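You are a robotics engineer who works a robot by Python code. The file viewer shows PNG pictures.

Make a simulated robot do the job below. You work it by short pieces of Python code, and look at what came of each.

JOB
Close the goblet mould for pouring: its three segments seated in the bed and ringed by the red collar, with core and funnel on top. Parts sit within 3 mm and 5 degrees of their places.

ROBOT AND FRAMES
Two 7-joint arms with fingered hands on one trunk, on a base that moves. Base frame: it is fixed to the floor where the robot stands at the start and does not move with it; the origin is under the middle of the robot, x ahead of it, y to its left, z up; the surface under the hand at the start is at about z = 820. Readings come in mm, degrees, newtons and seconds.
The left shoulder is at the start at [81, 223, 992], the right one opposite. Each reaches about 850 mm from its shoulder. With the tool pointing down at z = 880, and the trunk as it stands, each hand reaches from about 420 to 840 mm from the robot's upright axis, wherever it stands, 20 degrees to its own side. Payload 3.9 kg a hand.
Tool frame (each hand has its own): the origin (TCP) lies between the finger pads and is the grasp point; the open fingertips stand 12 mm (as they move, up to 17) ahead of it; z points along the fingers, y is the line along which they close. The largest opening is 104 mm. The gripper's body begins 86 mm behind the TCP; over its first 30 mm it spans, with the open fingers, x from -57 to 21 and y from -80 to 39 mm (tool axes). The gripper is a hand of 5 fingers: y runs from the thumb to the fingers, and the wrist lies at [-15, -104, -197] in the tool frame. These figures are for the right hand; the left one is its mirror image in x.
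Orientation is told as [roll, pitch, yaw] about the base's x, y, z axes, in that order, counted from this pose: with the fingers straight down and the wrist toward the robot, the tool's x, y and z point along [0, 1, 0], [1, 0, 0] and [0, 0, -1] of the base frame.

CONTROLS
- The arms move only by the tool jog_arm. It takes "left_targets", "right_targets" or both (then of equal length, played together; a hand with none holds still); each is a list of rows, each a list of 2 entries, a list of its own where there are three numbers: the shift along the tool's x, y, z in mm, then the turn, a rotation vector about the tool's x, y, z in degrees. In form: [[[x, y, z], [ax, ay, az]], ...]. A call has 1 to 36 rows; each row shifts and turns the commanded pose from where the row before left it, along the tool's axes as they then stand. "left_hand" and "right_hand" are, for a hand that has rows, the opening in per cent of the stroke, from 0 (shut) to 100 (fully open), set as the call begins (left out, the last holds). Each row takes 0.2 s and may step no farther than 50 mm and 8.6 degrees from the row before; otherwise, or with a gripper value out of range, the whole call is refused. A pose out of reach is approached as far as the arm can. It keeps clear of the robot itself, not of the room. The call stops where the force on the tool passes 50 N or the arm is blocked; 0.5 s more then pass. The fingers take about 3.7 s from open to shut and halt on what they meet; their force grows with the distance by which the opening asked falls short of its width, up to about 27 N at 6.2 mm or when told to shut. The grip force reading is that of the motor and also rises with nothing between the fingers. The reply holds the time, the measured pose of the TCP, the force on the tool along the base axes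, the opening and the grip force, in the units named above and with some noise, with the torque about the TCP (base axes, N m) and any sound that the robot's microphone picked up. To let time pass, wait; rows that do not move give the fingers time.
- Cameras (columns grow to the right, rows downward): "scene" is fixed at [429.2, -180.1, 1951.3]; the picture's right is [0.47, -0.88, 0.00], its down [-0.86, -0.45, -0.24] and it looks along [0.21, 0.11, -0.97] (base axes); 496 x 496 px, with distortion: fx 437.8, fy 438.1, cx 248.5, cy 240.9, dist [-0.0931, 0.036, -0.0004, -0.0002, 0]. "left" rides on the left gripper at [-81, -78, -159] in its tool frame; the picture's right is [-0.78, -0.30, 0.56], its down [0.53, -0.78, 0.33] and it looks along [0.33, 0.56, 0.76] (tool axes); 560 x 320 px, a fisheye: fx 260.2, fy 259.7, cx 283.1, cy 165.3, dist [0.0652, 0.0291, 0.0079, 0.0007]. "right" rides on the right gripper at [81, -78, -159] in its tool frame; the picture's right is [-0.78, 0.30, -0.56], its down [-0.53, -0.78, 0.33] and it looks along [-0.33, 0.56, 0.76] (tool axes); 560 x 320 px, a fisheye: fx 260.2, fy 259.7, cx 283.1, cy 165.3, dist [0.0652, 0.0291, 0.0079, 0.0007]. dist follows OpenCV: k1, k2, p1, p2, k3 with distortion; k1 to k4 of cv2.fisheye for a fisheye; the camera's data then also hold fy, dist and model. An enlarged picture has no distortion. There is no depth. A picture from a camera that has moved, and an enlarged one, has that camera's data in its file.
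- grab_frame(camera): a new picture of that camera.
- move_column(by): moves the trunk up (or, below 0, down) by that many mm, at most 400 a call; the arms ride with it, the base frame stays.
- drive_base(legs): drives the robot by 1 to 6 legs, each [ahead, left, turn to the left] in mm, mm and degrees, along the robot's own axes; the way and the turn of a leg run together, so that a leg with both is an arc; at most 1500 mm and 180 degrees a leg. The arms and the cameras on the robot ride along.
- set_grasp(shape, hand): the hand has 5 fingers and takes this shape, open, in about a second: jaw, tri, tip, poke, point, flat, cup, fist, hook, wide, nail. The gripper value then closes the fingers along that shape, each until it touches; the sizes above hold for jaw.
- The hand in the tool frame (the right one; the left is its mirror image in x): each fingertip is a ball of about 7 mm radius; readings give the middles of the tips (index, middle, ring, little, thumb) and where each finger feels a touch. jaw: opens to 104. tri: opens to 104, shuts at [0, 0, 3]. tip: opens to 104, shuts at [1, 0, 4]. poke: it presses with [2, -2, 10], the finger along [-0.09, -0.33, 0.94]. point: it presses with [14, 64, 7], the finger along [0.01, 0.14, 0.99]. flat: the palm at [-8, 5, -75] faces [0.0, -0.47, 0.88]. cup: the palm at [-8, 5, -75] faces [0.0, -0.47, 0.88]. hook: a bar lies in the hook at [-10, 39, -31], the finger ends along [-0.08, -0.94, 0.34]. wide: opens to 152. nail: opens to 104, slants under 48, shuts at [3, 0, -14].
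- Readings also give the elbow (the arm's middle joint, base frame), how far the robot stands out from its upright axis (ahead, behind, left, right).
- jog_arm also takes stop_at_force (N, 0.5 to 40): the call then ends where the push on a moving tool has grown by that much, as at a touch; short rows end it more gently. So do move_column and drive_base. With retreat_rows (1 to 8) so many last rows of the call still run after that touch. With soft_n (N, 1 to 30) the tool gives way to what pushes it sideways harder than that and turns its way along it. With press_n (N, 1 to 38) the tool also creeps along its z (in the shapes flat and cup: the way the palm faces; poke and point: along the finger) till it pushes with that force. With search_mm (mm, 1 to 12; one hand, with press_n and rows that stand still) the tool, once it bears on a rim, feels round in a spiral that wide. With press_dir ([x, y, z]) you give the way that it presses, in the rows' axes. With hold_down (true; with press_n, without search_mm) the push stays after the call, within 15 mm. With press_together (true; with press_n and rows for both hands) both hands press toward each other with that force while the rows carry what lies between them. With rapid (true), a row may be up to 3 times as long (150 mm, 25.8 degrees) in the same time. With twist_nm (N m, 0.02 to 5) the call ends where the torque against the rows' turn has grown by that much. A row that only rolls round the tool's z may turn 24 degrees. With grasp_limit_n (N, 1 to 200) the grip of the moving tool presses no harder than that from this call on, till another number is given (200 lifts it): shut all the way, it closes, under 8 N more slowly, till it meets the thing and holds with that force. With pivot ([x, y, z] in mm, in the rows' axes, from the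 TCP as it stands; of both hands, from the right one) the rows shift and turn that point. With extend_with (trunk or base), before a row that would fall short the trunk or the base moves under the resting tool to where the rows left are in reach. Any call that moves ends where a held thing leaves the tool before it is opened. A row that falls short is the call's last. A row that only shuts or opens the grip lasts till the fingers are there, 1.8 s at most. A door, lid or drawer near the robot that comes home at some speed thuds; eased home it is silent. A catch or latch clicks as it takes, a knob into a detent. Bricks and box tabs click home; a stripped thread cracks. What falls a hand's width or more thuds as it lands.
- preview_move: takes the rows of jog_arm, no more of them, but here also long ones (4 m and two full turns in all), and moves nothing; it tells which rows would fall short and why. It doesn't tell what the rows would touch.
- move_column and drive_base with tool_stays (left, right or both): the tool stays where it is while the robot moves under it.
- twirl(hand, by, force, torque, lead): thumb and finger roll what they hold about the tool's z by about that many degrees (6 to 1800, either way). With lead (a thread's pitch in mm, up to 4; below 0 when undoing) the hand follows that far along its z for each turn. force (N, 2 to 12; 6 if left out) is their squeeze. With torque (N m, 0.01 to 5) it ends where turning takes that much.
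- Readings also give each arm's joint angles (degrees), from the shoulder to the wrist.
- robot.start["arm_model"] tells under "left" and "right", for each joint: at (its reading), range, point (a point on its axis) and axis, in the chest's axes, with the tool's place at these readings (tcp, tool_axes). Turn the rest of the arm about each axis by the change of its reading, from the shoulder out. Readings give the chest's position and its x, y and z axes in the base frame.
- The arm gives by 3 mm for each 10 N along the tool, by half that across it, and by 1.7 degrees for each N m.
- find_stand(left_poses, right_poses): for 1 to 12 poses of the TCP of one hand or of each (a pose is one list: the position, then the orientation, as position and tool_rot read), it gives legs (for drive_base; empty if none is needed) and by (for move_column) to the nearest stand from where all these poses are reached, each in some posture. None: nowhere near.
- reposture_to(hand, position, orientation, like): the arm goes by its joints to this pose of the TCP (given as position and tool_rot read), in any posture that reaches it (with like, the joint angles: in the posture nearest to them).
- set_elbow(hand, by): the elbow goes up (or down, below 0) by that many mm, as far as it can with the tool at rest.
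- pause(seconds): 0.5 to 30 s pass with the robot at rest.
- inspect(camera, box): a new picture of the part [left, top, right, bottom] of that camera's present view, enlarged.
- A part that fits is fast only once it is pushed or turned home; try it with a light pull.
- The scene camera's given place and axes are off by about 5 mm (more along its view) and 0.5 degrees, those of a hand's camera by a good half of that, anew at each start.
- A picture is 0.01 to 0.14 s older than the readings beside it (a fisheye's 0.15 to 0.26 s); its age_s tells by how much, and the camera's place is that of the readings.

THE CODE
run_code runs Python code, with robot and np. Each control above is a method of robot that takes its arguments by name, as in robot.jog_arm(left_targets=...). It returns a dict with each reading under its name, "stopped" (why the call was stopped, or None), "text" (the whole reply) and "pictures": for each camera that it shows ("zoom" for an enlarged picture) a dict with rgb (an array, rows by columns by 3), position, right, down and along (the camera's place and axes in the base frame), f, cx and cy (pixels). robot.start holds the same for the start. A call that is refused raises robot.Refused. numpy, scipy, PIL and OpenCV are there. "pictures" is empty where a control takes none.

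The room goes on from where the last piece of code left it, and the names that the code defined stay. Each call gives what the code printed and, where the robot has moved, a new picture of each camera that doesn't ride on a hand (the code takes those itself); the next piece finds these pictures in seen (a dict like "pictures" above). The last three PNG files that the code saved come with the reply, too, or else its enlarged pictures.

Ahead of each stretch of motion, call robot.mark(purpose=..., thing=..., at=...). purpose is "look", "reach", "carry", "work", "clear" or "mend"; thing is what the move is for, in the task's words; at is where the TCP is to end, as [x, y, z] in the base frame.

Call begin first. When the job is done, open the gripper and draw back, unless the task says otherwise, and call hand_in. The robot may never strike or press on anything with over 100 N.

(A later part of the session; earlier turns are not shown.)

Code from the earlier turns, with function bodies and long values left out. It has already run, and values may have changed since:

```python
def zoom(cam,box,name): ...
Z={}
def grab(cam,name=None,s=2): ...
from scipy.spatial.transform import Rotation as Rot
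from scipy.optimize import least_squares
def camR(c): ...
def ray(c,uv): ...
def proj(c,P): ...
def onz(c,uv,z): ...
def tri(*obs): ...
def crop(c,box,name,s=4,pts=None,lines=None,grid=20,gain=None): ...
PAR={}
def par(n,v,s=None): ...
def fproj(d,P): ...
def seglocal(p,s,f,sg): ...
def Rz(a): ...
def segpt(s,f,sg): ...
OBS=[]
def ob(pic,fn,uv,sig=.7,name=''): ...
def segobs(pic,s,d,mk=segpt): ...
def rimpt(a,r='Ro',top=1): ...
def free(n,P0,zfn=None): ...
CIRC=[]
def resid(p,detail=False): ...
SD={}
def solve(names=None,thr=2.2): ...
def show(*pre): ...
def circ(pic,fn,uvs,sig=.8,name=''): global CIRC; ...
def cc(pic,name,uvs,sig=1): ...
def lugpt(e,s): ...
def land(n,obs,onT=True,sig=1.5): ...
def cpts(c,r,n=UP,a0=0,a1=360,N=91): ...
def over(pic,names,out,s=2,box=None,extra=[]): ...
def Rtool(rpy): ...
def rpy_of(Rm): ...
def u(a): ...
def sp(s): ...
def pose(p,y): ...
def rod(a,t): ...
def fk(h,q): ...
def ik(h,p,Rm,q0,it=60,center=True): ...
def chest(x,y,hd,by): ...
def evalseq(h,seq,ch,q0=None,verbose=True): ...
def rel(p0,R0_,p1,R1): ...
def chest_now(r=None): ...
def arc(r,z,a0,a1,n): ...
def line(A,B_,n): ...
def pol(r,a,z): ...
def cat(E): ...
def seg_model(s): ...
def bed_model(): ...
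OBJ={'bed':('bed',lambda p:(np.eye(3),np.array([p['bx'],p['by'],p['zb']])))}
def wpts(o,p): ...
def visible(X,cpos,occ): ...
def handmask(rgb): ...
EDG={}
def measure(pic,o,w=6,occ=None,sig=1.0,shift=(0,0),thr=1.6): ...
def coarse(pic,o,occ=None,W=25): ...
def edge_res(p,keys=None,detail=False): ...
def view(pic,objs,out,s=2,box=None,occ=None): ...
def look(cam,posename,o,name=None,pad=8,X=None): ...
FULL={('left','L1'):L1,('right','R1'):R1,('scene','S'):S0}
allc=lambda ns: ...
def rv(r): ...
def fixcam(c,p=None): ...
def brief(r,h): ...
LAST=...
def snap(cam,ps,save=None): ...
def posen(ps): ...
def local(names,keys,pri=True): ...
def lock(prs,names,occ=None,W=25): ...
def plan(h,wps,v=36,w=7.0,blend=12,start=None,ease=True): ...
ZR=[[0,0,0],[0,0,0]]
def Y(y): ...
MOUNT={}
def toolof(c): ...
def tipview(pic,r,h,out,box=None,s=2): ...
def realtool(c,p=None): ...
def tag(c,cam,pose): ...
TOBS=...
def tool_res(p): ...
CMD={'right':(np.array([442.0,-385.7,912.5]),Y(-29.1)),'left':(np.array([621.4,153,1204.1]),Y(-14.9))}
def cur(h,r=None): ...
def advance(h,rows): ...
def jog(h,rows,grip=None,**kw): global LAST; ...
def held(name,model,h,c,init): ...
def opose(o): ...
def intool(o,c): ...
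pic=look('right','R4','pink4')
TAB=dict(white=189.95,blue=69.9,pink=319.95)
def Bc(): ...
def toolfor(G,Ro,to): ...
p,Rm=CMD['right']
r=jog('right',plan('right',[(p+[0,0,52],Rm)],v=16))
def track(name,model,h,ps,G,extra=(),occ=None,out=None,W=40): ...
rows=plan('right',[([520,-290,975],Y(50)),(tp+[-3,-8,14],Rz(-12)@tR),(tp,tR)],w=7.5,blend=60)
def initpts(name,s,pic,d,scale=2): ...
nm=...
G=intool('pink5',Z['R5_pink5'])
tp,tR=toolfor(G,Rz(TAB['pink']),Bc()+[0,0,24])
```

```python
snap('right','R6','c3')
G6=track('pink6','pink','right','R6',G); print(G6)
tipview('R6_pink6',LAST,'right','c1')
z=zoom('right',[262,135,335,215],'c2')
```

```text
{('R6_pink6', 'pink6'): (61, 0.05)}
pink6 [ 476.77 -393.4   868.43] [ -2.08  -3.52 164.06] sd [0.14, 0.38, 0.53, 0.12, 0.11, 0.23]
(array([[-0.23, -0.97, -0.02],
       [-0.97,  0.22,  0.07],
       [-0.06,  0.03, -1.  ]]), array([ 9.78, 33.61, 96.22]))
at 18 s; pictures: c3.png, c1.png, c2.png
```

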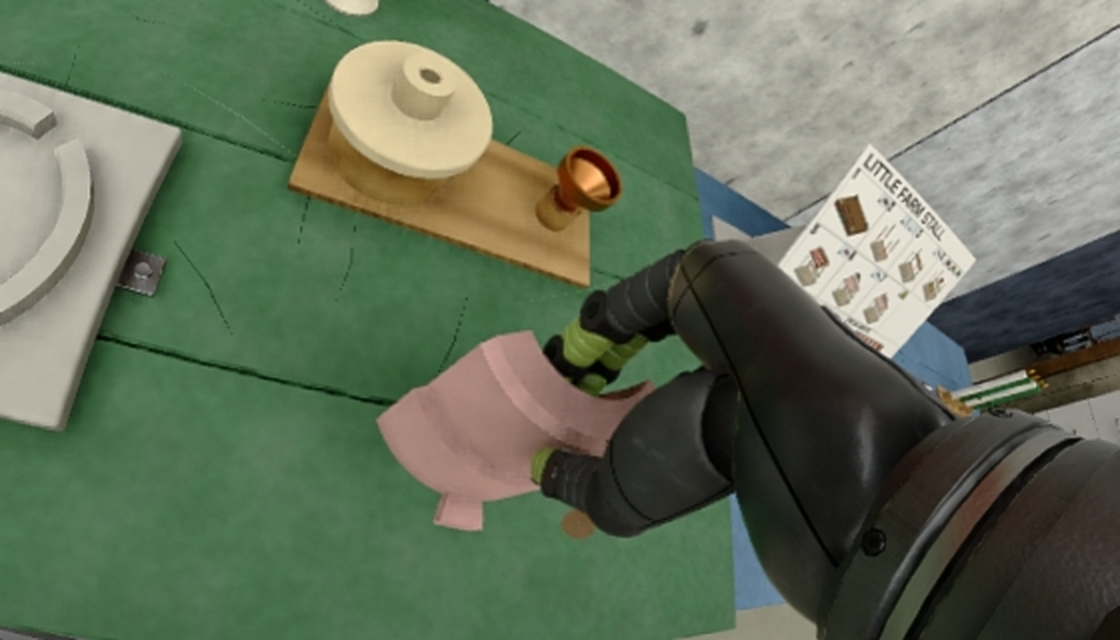

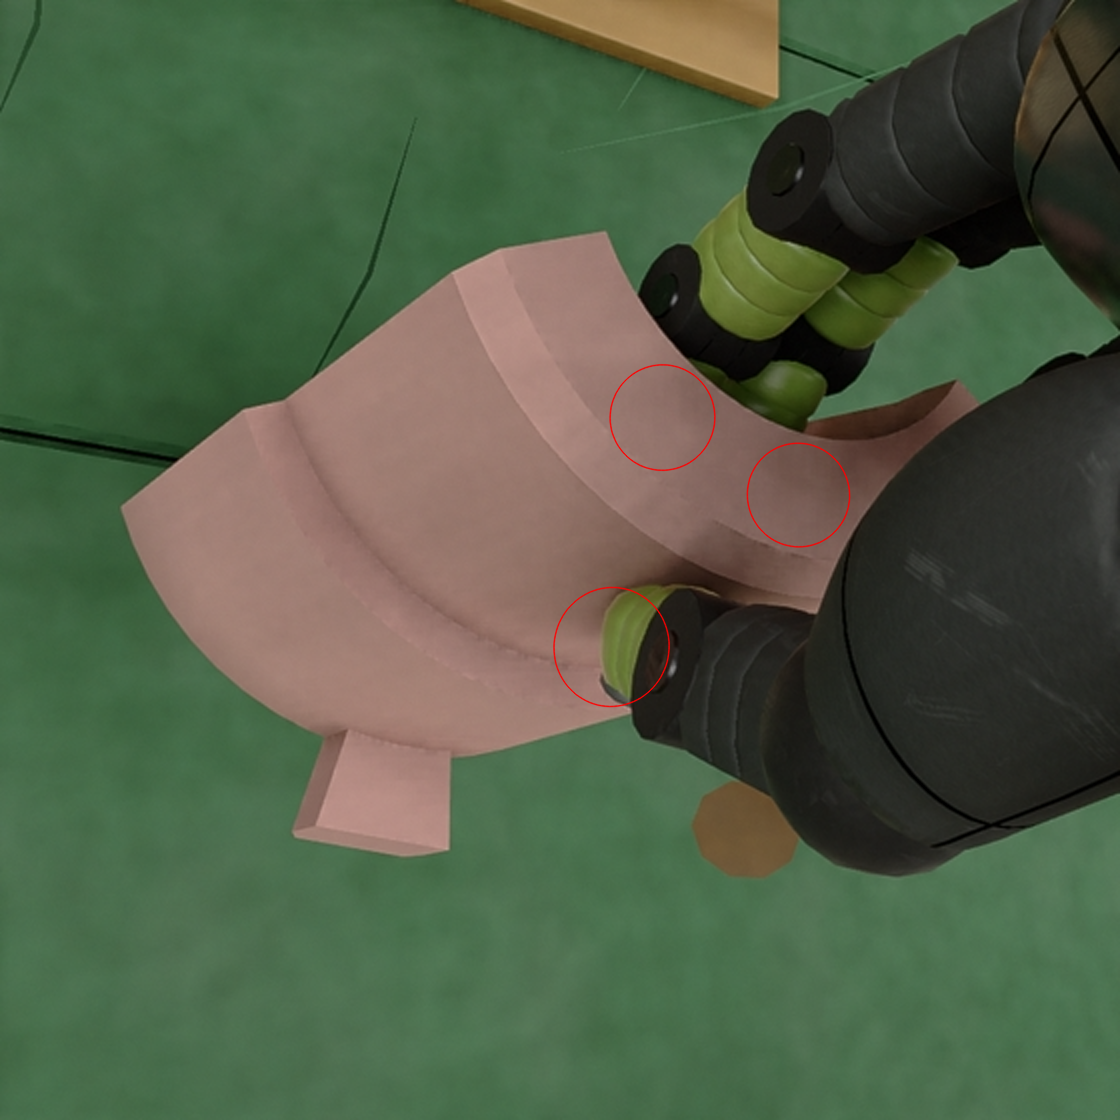

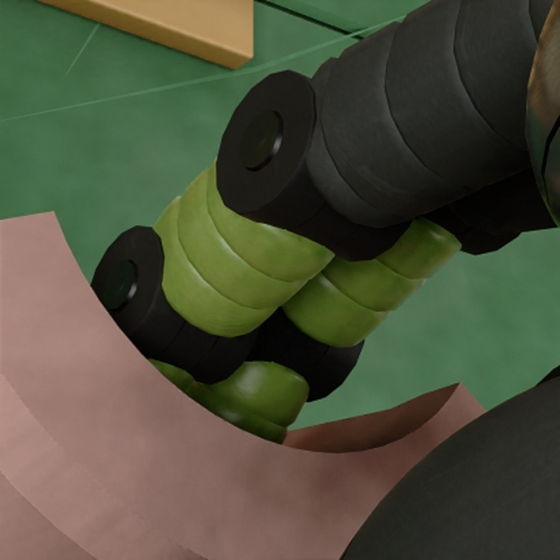

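```python
r=jog('right',[ZR]*4,grasp_limit_n=12); print(r['right_fingertips'])
snap('right','R7')
def track(name,model,h,ps,G,extra=(),occ=None,out=None,W=40,yaws=(0,)):
    c=FULL[(h,ps)]; p,Rt=realtool(c)
    nm=held(name,model,h,None,(Rt@G[0],p+Rt@G[1])); pic=look(h,ps,name,pad=14); best=None
    import io,contextlib
    for yw in yaws:
        held(name,model,h,None,(Rz(yw)@Rt@G[0],p+Rz(yw)@Rt@G[1]))
        with contextlib.redirect_stdout(io.StringIO()):
            sh=coarse(pic,name,occ,W); measure(pic,name,12,occ,shift=sh,sig=4); local(nm,[(pic,name)]); measure(pic,name,10,occ,sig=3); local(nm,[(pic,name)]); lock([(pic,name)],nm,occ,1)
        sc=(np.abs(edge_res(PAR,[(pic,name)]))<.4).sum()
        if best is None or sc>best[0]: best=(sc,OBJ[name][1](PAR))
    held(name,model,h,None,best[1]); lock([(pic,name)],nm,occ,1)
    print(name,*opose(name),'sd',[round(float(SD[n]),2) for n in nm])
    if out: view(pic,[name,*extra],out)
    return intool(name,Z[pic])
G7=track('pink7','pink','right','R7',G,out='c1',yaws=(0,-7,-14,-21)); print(G7)
tipview('R7_pink7',LAST,'right','c2')
```

```text
None | position=[443.0, -386.6, 962.8] tool_rot=[0.1, 0.0, -29.0] ft_force=[-0.2, 0.6, -2.8] wrist_torque=[-0.03, 0.01, -0.05] grip_width=14.7 grasp_force=12.6 joint angles=[82.9, 89.6, -64.1, 125.8, 68.8, -76.7, 51.8]
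    left_mean force [0.09, -0.11, -0.21]
    right_mean force [0.01, 0.17, -2.6]
    right_touch [[9.8, 8.2, 3.5], [-10.3, 9.5, 4.9], None, None, [-1.5, -13.8, 3.8]]
    right joints allow a turn about the tool's z of [50.0, -210.0]
    cmd [ 442.  -385.7  964.5] [  0.    0.  -29.1] t 18.8
[[9.3, 12.0, 4.4], [-7.8, 13.3, 3.6], [-24.3, -4.2, -66.0], [-37.3, -5.0, -70.0], [-0.6, -18.1, 2.6]]
{('R7_pink7', 'pink7'): (65, 0.08)}
pink7 [ 472.65 -390.7   865.4 ] [ -5.39  -6.59 156.91] sd [0.16, 0.31, 0.56, 0.14, 0.14, 0.22]
(array([[-0.1 , -0.99, -0.08],
       [-0.99,  0.09,  0.12],
       [-0.12,  0.09, -0.99]]), array([10.2 , 28.69, 99.07]))
at 19 s; pictures: scene, c1.png, c2.png
```

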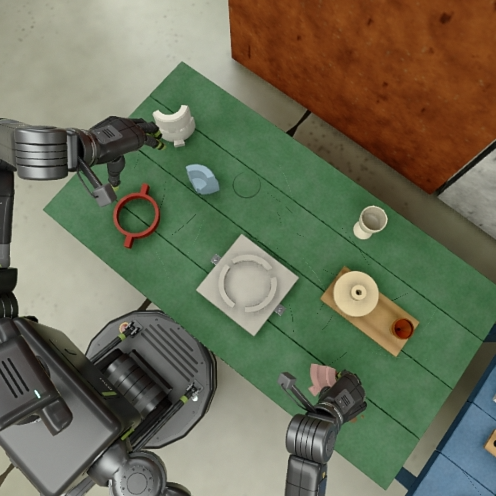

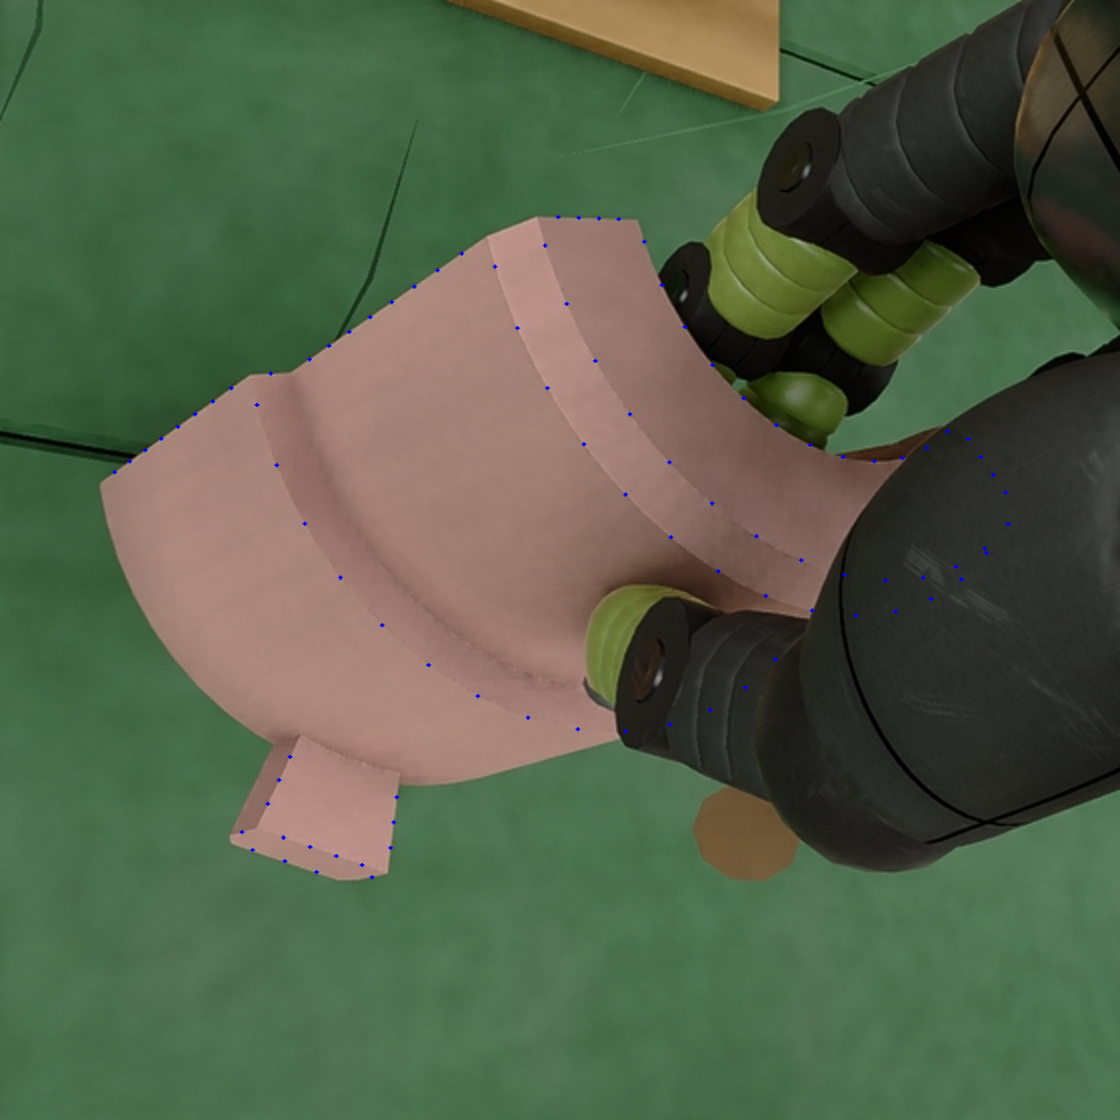

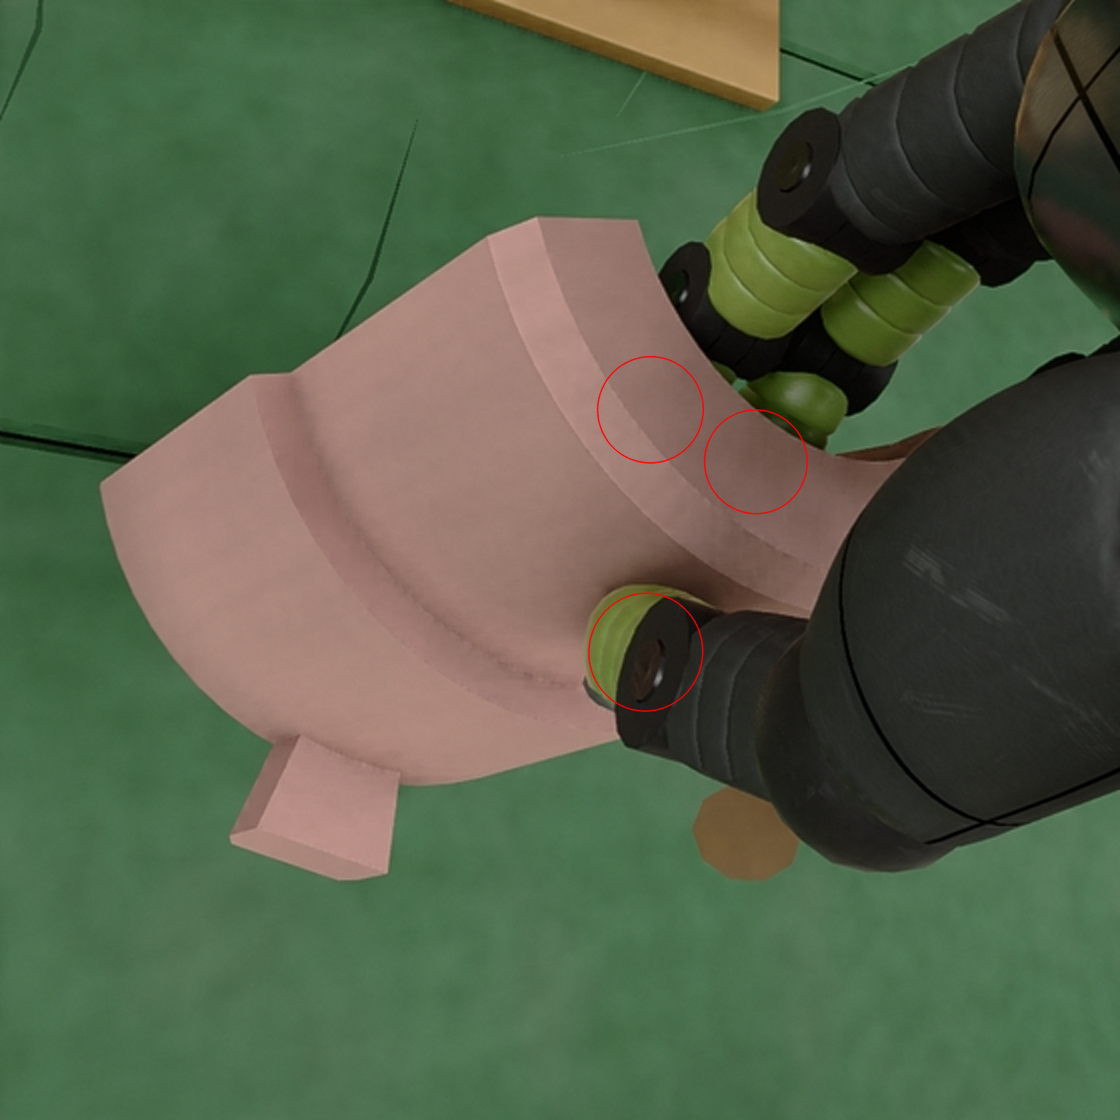

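```python
G=G7
tp,tR=toolfor(G,Rz(TAB['pink']),Bc()+[0,0,26]); print(tp,rpy_of(tR))
evalseq('right',[[*tp,*rpy_of(tR)],[*(tp-[0,0,26]),*rpy_of(tR)]],chest_now(),[104,18,-104,56,136,-103,-116])
rows=plan('right',[([520,-290,978],Y(50)),(tp+[-3,-8,12],Rz(-12)@tR),(tp,tR)],w=7.2,blend=60); print(len(rows))
print(robot.preview_move(right_targets=rows+[rel(tp,tR,tp-[0,0,26],tR)])['text'])
```

```text
[ 599.67 -133.11  955.98] [ -4.6   -7.09 134.63]
right [ 600 -133  956   -5   -7  135] q [ 104   22 -100   55  142 -104 -113] err 0.0 mg 11 elbow [ 394. -296. 1142.]
right [ 600 -133  930   -5   -7  135] q [ 102   22 -100   55  141 -103 -115] err 0.0 mg 12 elbow [ 395. -298. 1128.]
25
every row is in reach
right fingertips at the last pose, as now bent (base frame): [[585.0, -131.0, 926.0], [596.0, -118.0, 928.0], [622.0, -128.0, 996.0], [632.0, -121.0, 1001.0], [613.0, -145.0, 924.0]]
at 19 s; pictures: scene
```

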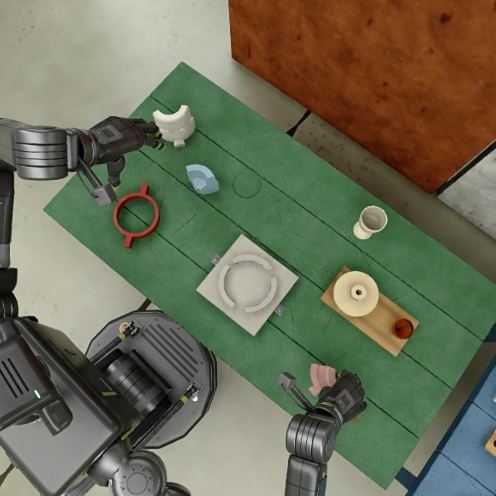

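```python
tp,tR=toolfor(G,Rz(TAB['pink']),Bc()+[0,0,30])
rows=plan('right',[([520,-290,978],Y(50)),(tp+[-3,-8,10],Rz(-12)@tR),(tp,tR)],w=7.2,blend=60)
r=jog('right',rows+[ZR]); print(r['right_fingertips'])
snap('right','R8','c3')
G8=track('pink8','pink','right','R8',G,out='c1',yaws=(0,-7,7)); print(G8)
pic=look('right','R8','bed'); view(pic,['bed','pink8'],'c2')
```

```text
None | position=[599.4, -132.9, 959.9] tool_rot=[-4.5, -7.1, 134.4] ft_force=[-0.5, 1.1, -3.3] wrist_torque=[-0.03, 0.01, -0.02] grip_width=14.9 grasp_force=12.1 joint angles=[92.8, 21.8, -73.6, 56.2, 123.6, -112.4, -104.0]
    right_touch [[10.6, 7.9, 3.8], [-11.2, 8.4, 5.5], None, None, [-0.1, -12.9, 4.3]]
    right joints allow a turn about the tool's z of [290.0, -60.0]
    cmd [ 599.67 -133.11  959.98] [ -4.6   -7.09 134.63] t 24.3
[[9.5, 13.2, 4.6], [-9.7, 14.4, 3.8], [-24.3, -4.2, -66.0], [-37.3, -5.0, -70.0], [1.2, -18.3, 2.7]]
{('R8_pink8', 'pink8'): (35, 0.09)}
pink8 [ 569.66 -104.36  864.78] [ -0.39   0.06 -43.3 ] sd [0.36, 0.51, 0.78, 0.3, 0.26, 0.39]
(array([[-0.05, -1.  , -0.09],
       [-0.99,  0.04,  0.12],
       [-0.12,  0.09, -0.99]]), array([ 9.12, 29.3 , 99.57]))
at 24 s; pictures: scene, c3.png, c1.png, c2.png
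```

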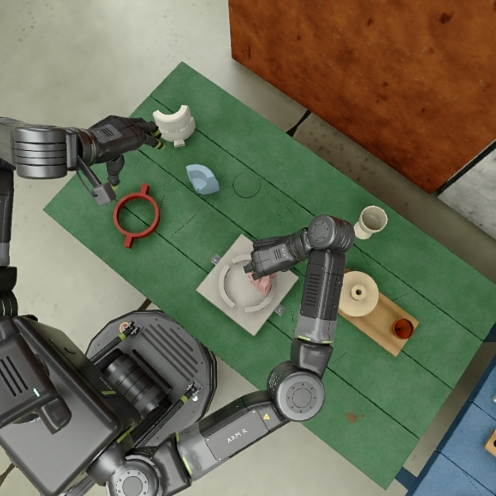

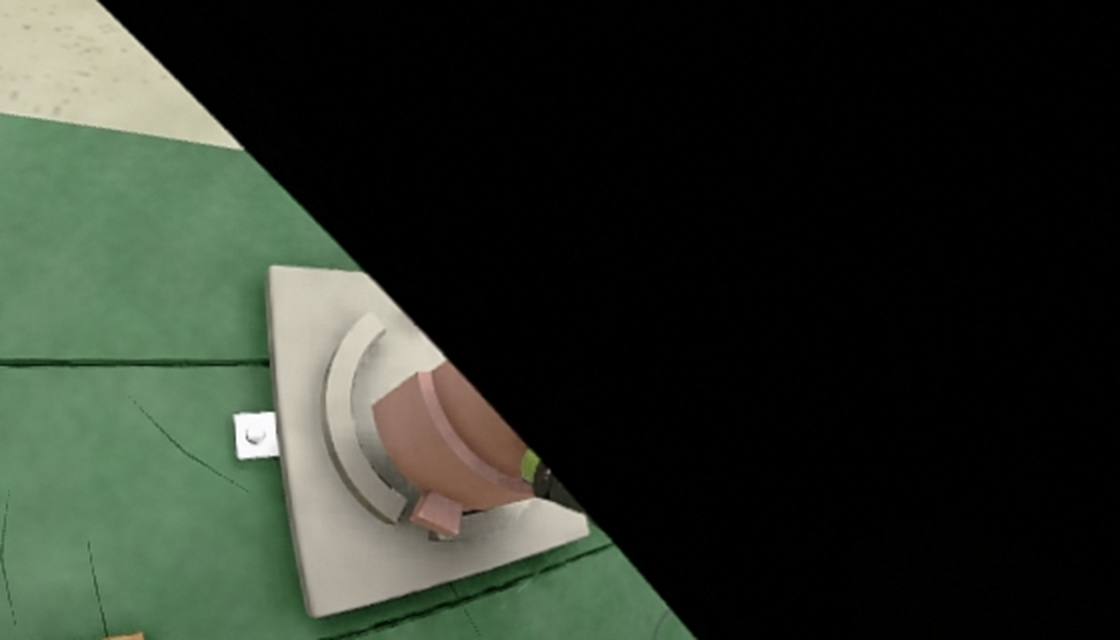

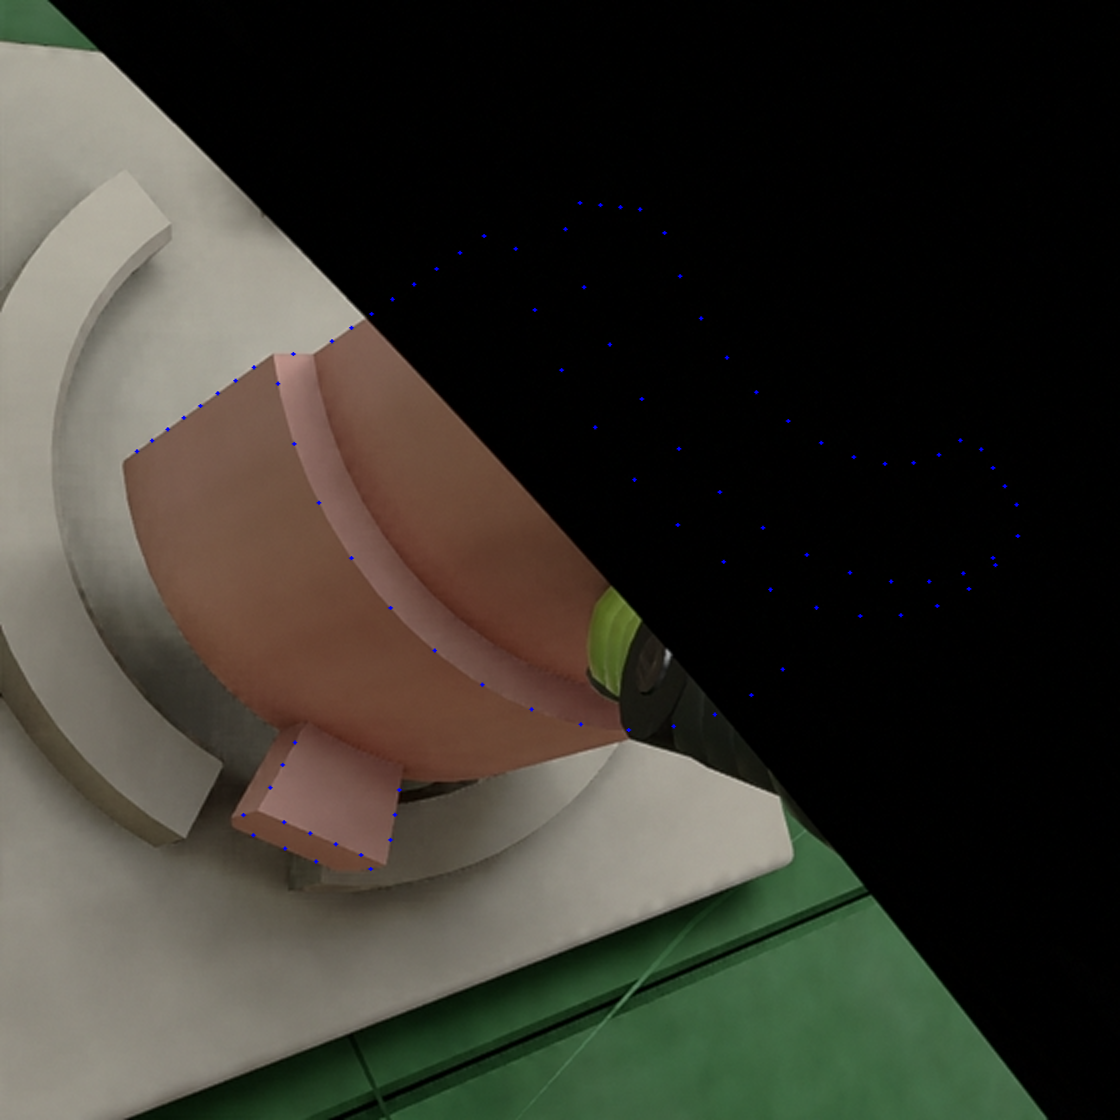

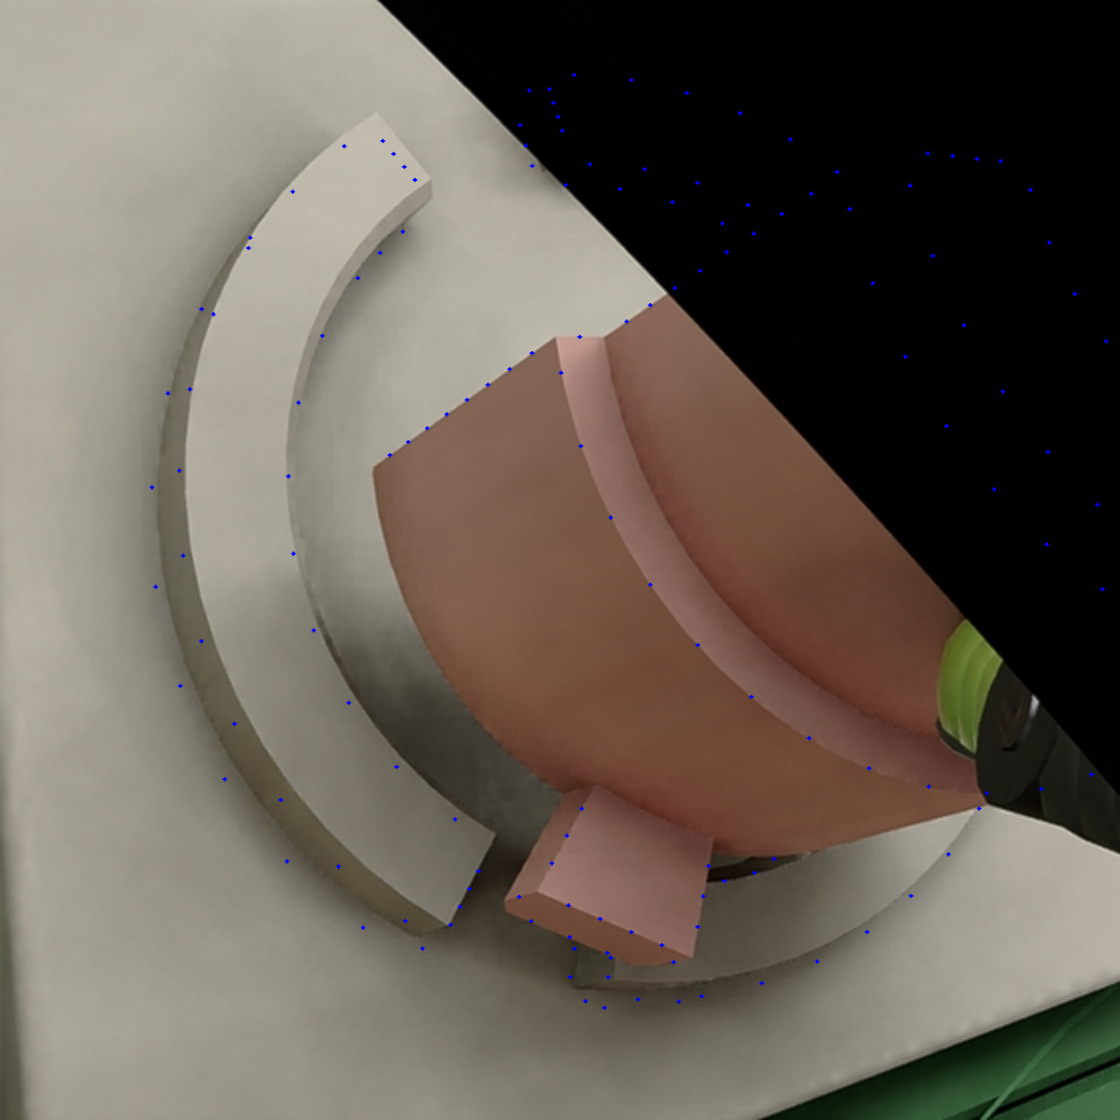

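```python
def camgap(h,q):
    t,Rm,pts,_=fk(h,np.array(q)); c=t+Rm@MOUNT[h][0]; a,b=pts[4],pts[5]; s=np.clip((c-a)@(b-a)/((b-a)@(b-a)),0,1); return np.linalg.norm(c-a-s*(b-a)).round(1),s.round(2)
print(camgap('right',LAST['right_joint angles']),camgap('right',[104,22,-100,55,142,-104,-113]),LAST['right_elbow'])
snap('left','L8'); 
occ=['bed','pink8']
pl=look('left','L8','bed',pad=14); ps_=look('scene','S','bed',name='S8_bed')
lock([('R8_bed','bed')],posen('R8'),occ); lock([(pl,'bed')],posen('L8'),occ); show('R8','L8')
nm=[f'pink8_{a}{i}' for a in 'pw' for i in range(3)]
lock([('R8_bed','pink8'),('R8_pink8','pink8'),(pl,'pink8'),(ps_,'pink8')],nm,occ,W=12)
TOBS+= [('right','R8',CMD['right'][0].copy()-[0,0,.7],.6),('right','R8',LAST['right_position'],1),('left','L8',CMD['left'][0].copy(),.7)]
def drop(name):
    for k in [k for k in EDG if k[1]==name]: EDG.pop(k)
    for k in [k for k in PAR if k.startswith(name+'_')]: FROZEN.add(k)
FROZEN=set()
for n in('pink4','pink5','pink6','pink7'): drop(n)
def active():
    used={Z[k[0]]['pose'] for k in EDG}|{Z[o[0]]['pose'] for o in OBS}|{Z[o[0]]['pose'] for o in CIRC}
    import re
    return [n for n in PAR if n not in FROZEN and not(re.match(r'[LR]\d+_[tr]\d',n) and n.split('_')[0] not in used)]
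solve(active()); show('zt','zb','bx','by','right','R8','L8','a'); print(opose('pink8')[0]-Bc(),opose('pink8')[1]); print(tool_res(PAR))
view(pl,occ,'c1');view('R8_bed',occ,'c2')
```

```text
(np.float64(26.3), np.float64(0.5)) (np.float64(46.0), np.float64(0.53)) [396.7, -298.3, 1092.6]
{('R8_bed', 'bed'): (53, 0.18)}
{('L8_bed', 'bed'): (98, 0.1)}
R8_t0=-0.83(0.46), R8_r0=-0.12(0.09), R8_t1=1.84(0.48), R8_r1=-0.00(0.09), R8_t2=0.11(0.32), R8_r2=0.06(0.07), L8_t0=-0.11(0.54), L8_r0=0.05(0.08), L8_t1=-0.02(0.71), L8_r1=-0.02(0.07), L8_t2=0.20(0.64), L8_r2=0.06(0.07)
{('R8_bed', 'pink8'): (35, 0.14), ('R8_pink8', 'pink8'): (35, 0.19), ('L8_bed', 'pink8'): (85, 0.16), ('S8_bed', 'pink8'): (75, 0.22)}
cost 332.4 n 2681
  big Rcollar col_ob [ 0.35  0.91 -4.15]
right_t0=-0.94(0.47), right_r0=0.07(0.09), right_t1=-0.55(0.41), right_r1=0.07(0.07), right_t2=-7.01(0.67), right_r2=0.33(0.10), zt=820.38(1.00), bx=568.28(0.41), by=-105.67(0.41), zb=836.68(0.97), aNa=63.16(0.14), aNb=76.73(0.15), aWb=177.21(0.13), aWc=202.79(0.13), aMc=310.25(0.13), aMa=329.79(0.13), zboard=827.21(1.45), R8_t0=-0.48(0.47), R8_r0=-0.04(0.08), R8_t1=0.37(0.49), R8_r1=0.04(0.08), R8_t2=0.41(0.41), R8_r2=0.07(0.08), L8_t0=0.61(0.51), L8_r0=0.06(0.08), L8_t1=-0.27(0.58), L8_r1=-0.05(0.08), L8_t2=-0.34(0.48), L8_r2=0.04(0.08)
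[ 1.96  0.24 29.13] [ -0.47   0.35 -43.32]
[-1.71 -1.33 -0.27 -1.29 -0.33  1.39  0.22  0.76 -0.3   0.04 -1.01 -0.13 -1.23  0.52 -0.21 -0.39 -0.07  0.15  1.04  0.27  1.03  0.19  0.15  0.73
  0.38 -0.12 -0.19  0.07  1.6  -0.14 -0.02 -0.33 -0.27  0.08  0.31 -1.06]
at 24 s; pictures: c1.png, c2.png
```

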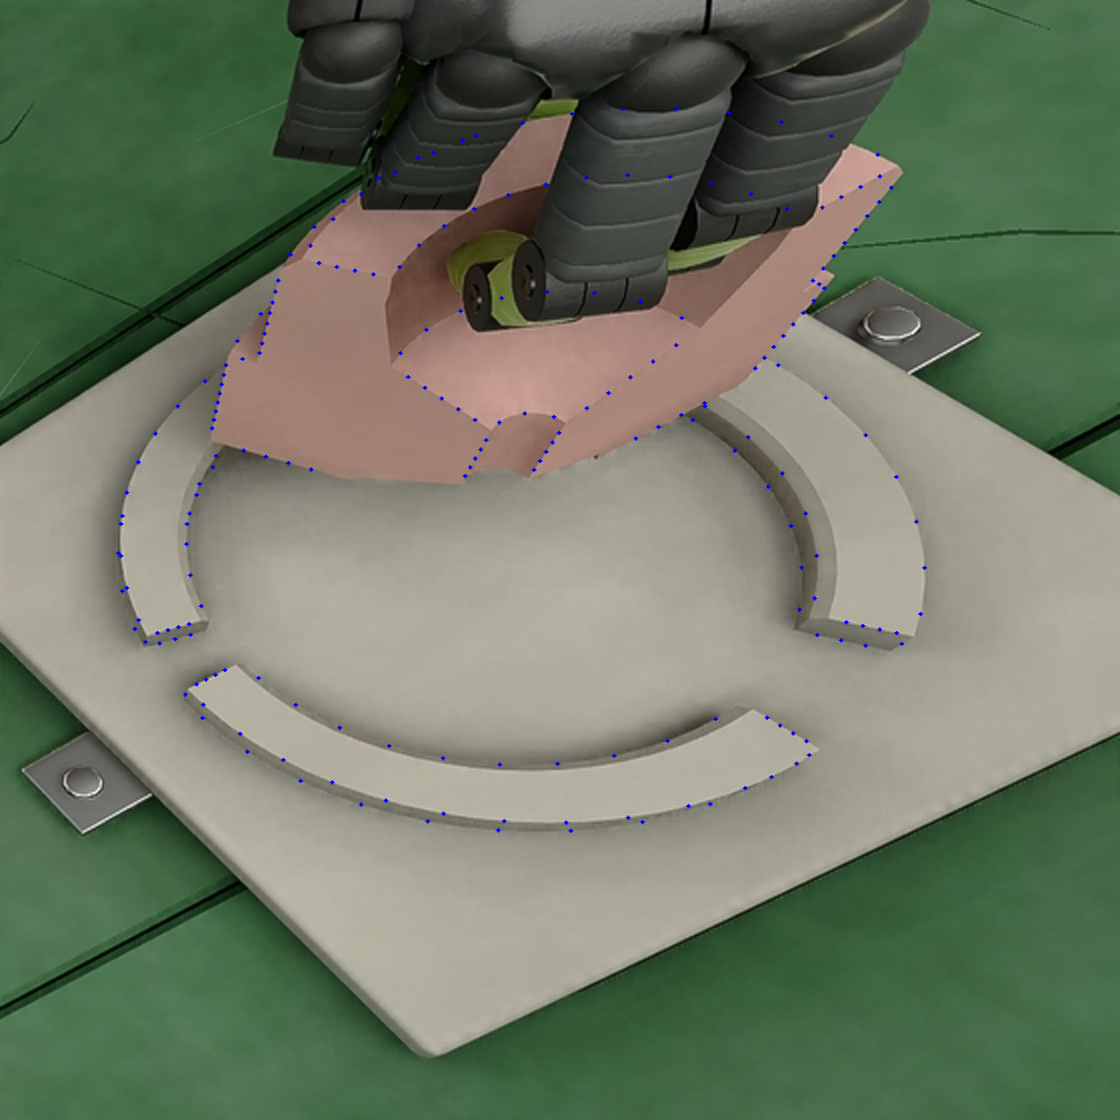

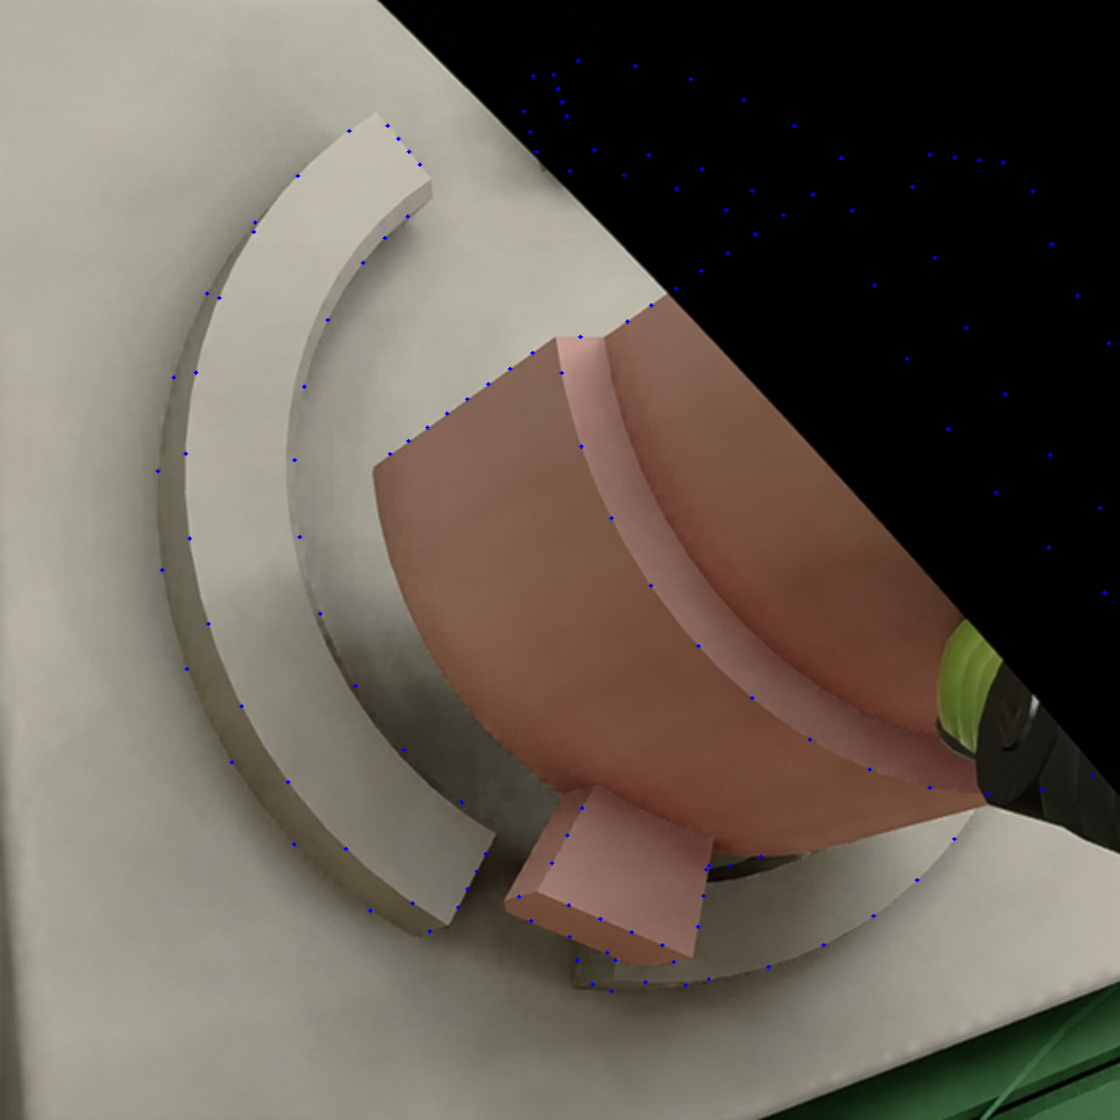

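```python
TAB=dict(white=190.0,blue=69.97,pink=320.0)
def correct(h,o,Rt,tt,cmd=None):
    """commanded tool pose that brings measured object o to pose (Rt,tt)"""
    Ro,to=OBJ[o][1](PAR); D=Rt@Ro.T; p,Rm=cmd or CMD[h]; return tt+D@(p-to),D@Rm
LAST=robot.set_elbow(hand='right',by=85); brief(LAST,'right'); print(camgap('right',LAST['right_joint angles']),LAST['right_elbow'])
G=intool('pink8',Z['R8_bed'])
tgt=correct('right','pink8',Rz(320),Bc()+[0,0,14]-.5*u(320))
r=jog('right',plan('right',[tgt],v=8,w=2)+[ZR])
CNT=[8]
def survey(h,s,G,others=(),out=True,cams=('left','right','scene'),yaws=(0,)):
    CNT[0]+=1; k=CNT[0]; name=f'{s}{k}'; ps={'left':f'L{k}','right':f'R{k}','scene':'S'}
    for c in cams:
        if c!='scene': snap(c,ps[c])
    track(name,s,h,ps[h],G,occ=[name,'bed',*others],yaws=yaws); occ=['bed',name,*others]; pics=[]
    for c in cams:
        pic=look(c,ps[c],'bed',name=f'{ps[c][0]}{k}_bed',X=np.r_[wpts('bed',PAR)[0],wpts(name,PAR)[0]],pad=4); pics.append(pic)
        if c!='scene': lock([(pic,'bed')],posen(ps[c]),occ,W=14)
    nm=[f'{name}_{a}{i}' for a in 'pw' for i in range(3)]
    lock([(p_,name) for p_ in pics+[f'{ps[h]}_{name}']],nm,occ,W=14)
    keys=[k_ for k_ in EDG if k_[0] in pics or k_[1]==name]
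    local(nm+sum([posen(ps[c]) for c in cams if c!='scene'],[]),keys)
    t,e=opose(name); print('>>',name,'rel bed',t-Bc(),'rpy',e,'sd',[round(float(SD[n]),2) for n in nm])
    if out:
        for i,pic in enumerate(pics): view(pic,occ,f'c{i+1}',s=1 if Z[pic]['cam']!=h else 2)
    return name,intool(name,FULL[(h,ps[h])])
o,G=survey('right','pink',G)
```

```text
None | position=[599.8, -132.5, 959.8] tool_rot=[-4.5, -7.0, 134.3] ft_force=[0.0, -0.1, -2.5] wrist_torque=[0.0, 0.0, 0.01] grip_width=13.8 grasp_force=12.2 joint angles=[110.7, 20.6, -113.8, 56.1, 152.6, -100.3, -118.0]
    right_touch [[10.9, 8.3, 4.7], [-11.3, 9.6, 4.6], None, None, [-0.7, -12.3, 3.9]]
(np.float64(56.0), np.float64(0.56)) [395.7, -291.8, 1175.2]
None | position=[599.0, -130.2, 943.3] tool_rot=[-4.9, -6.8, 137.9] ft_force=[0.6, -0.5, -2.9] wrist_torque=[-0.02, 0.03, 0.01] grip_width=13.8 grasp_force=11.8 joint angles=[107.8, 20.3, -110.7, 56.0, 148.8, -101.4, -120.1]
    right_touch [[11.0, 7.4, 5.0], [-11.1, 10.6, 4.6], None, None, [0.4, -12.6, 3.7]]
    right joints allow a turn about the tool's z of [110.0, -60.0]
    cmd [ 597.94 -131.52  945.09] [ -5.09  -6.76 138.01] t 27.0
{('R9_pink9', 'pink9'): (65, 0.04)}
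pink9 [ 569.6  -104.48  849.25] [  0.78  -0.89 -38.23] sd [0.2, 0.31, 0.58, 0.16, 0.12, 0.23]
{('L9_bed', 'bed'): (95, 0.1)}
{('R9_bed', 'bed'): (67, 0.08)}
{('L9_bed', 'pink9'): (89, 0.29), ('R9_bed', 'pink9'): (65, 0.15), ('S9_bed', 'pink9'): (76, 0.33), ('R9_pink9', 'pink9'): (65, 0.16)}
>> pink9 rel bed [ 0.45  0.62 12.56] rpy [  0.72  -0.82 -38.04] sd [0.08, 0.08, 0.19, 0.06, 0.05, 0.07]
at 27 s; pictures: scene, c1.png, c2.png, c3.png
```

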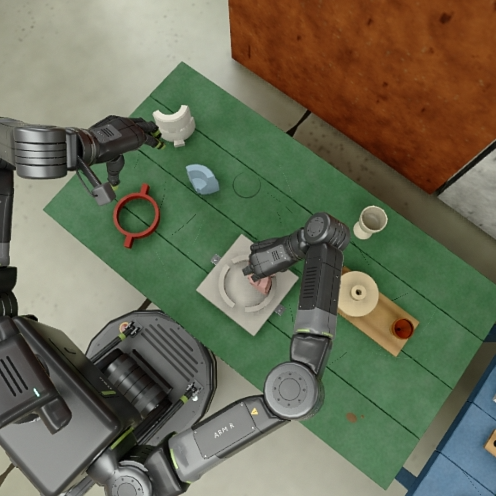

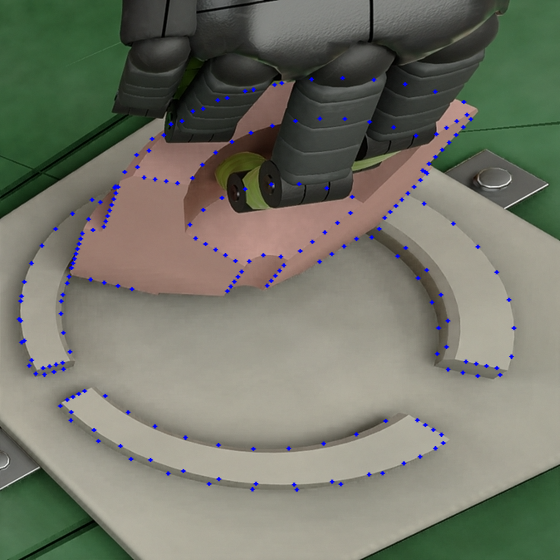

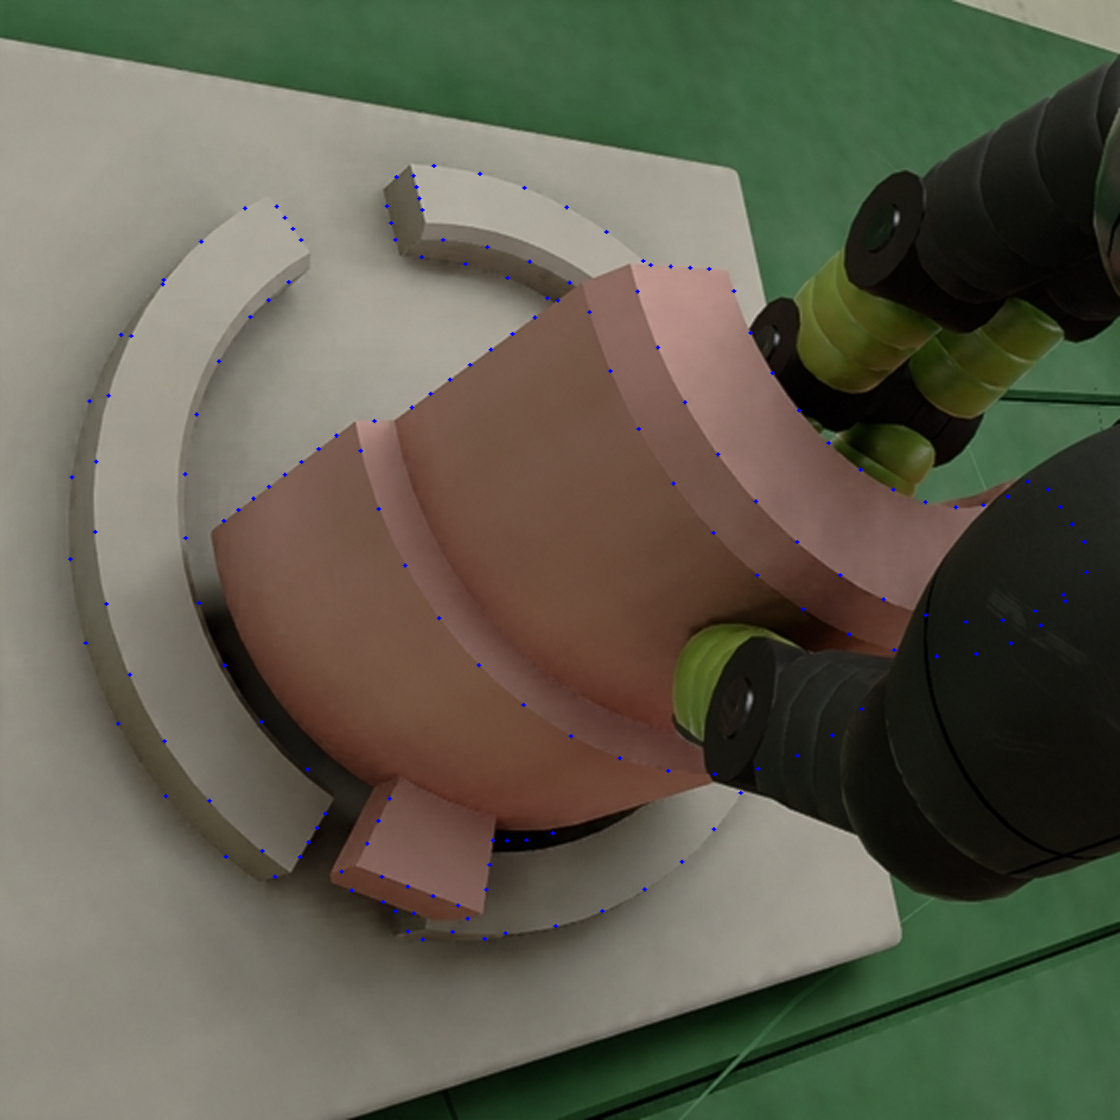

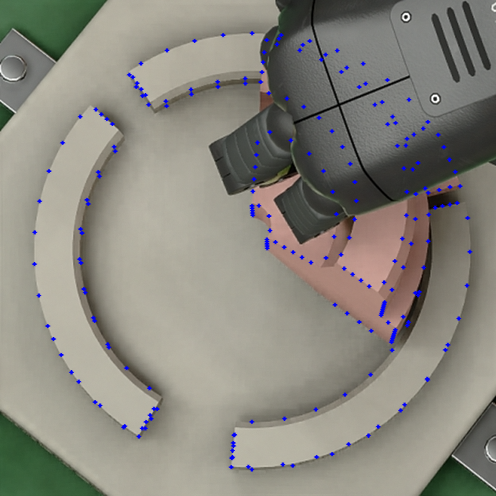

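```python
print(G,LAST['right_fingertips'])
t1=correct('right',o,Rz(320.3),Bc()+[0,0,12.3]-.3*u(320)); t2=(t1[0]-[0,0,14],t1[1])
rows=[rel(*CMD['right'],*t1)]+plan('right',[t2],v=2.5,start=t1,ease=False)
r=jog('right',rows,stop_at_force=5)
def resync(h,r):
    p,Rm=CMD[h]; CMD[h]=(np.array([p[0],p[1],r[h+'_position'][2]]),Rm)
if r['stopped']: resync('right',r)
drop(o); o,G=survey('right','pink',G)
```

```text
(array([[-0.08, -0.99, -0.07],
       [-0.99,  0.07,  0.14],
       [-0.13,  0.08, -0.99]]), array([ 9.33, 27.18, 98.74])) [[9.9, 13.8, 5.4], [-9.7, 14.4, 3.8], [-24.3, -4.2, -66.0], [-37.3, -5.0, -70.0], [0.1, -17.9, 2.2]]
None | position=[597.7, -132.8, 930.4] tool_rot=[-4.4, -7.2, 136.2] ft_force=[1.4, 0.8, -1.2] wrist_torque=[-0.01, 0.01, -0.01] grip_width=15.1 grasp_force=12.3 joint angles=[106.4, 20.8, -110.5, 56.2, 148.1, -100.1, -119.2]
    right_touch [[10.2, 8.4, 4.9], [-11.9, 9.6, 4.3], None, None, [-0.9, -12.7, 3.0]]
    right joints allow a turn about the tool's z of [100.0, -60.0]
    cmd [ 598.31 -132.72  930.28] [ -4.3   -7.53 136.25] t 29.2
{('R10_pink10', 'pink10'): (66, 0.04)}
pink10 [ 568.24 -106.27  837.07] [  0.15  -0.74 -40.6 ] sd [0.21, 0.3, 0.52, 0.14, 0.11, 0.23]
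{('L10_bed', 'bed'): (94, 0.1)}
{('R10_bed', 'bed'): (80, 0.15)}
{('L10_bed', 'pink10'): (87, 0.33), ('R10_bed', 'pink10'): (66, 0.14), ('S10_bed', 'pink10'): (76, 0.25), ('R10_pink10', 'pink10'): (67, 0.16)}
>> pink10 rel bed [ 0.7  -0.72 -0.33] rpy [  0.09  -0.69 -40.57] sd [0.08, 0.08, 0.16, 0.06, 0.06, 0.07]
at 29 s; pictures: scene, c1.png, c2.png, c3.png
```

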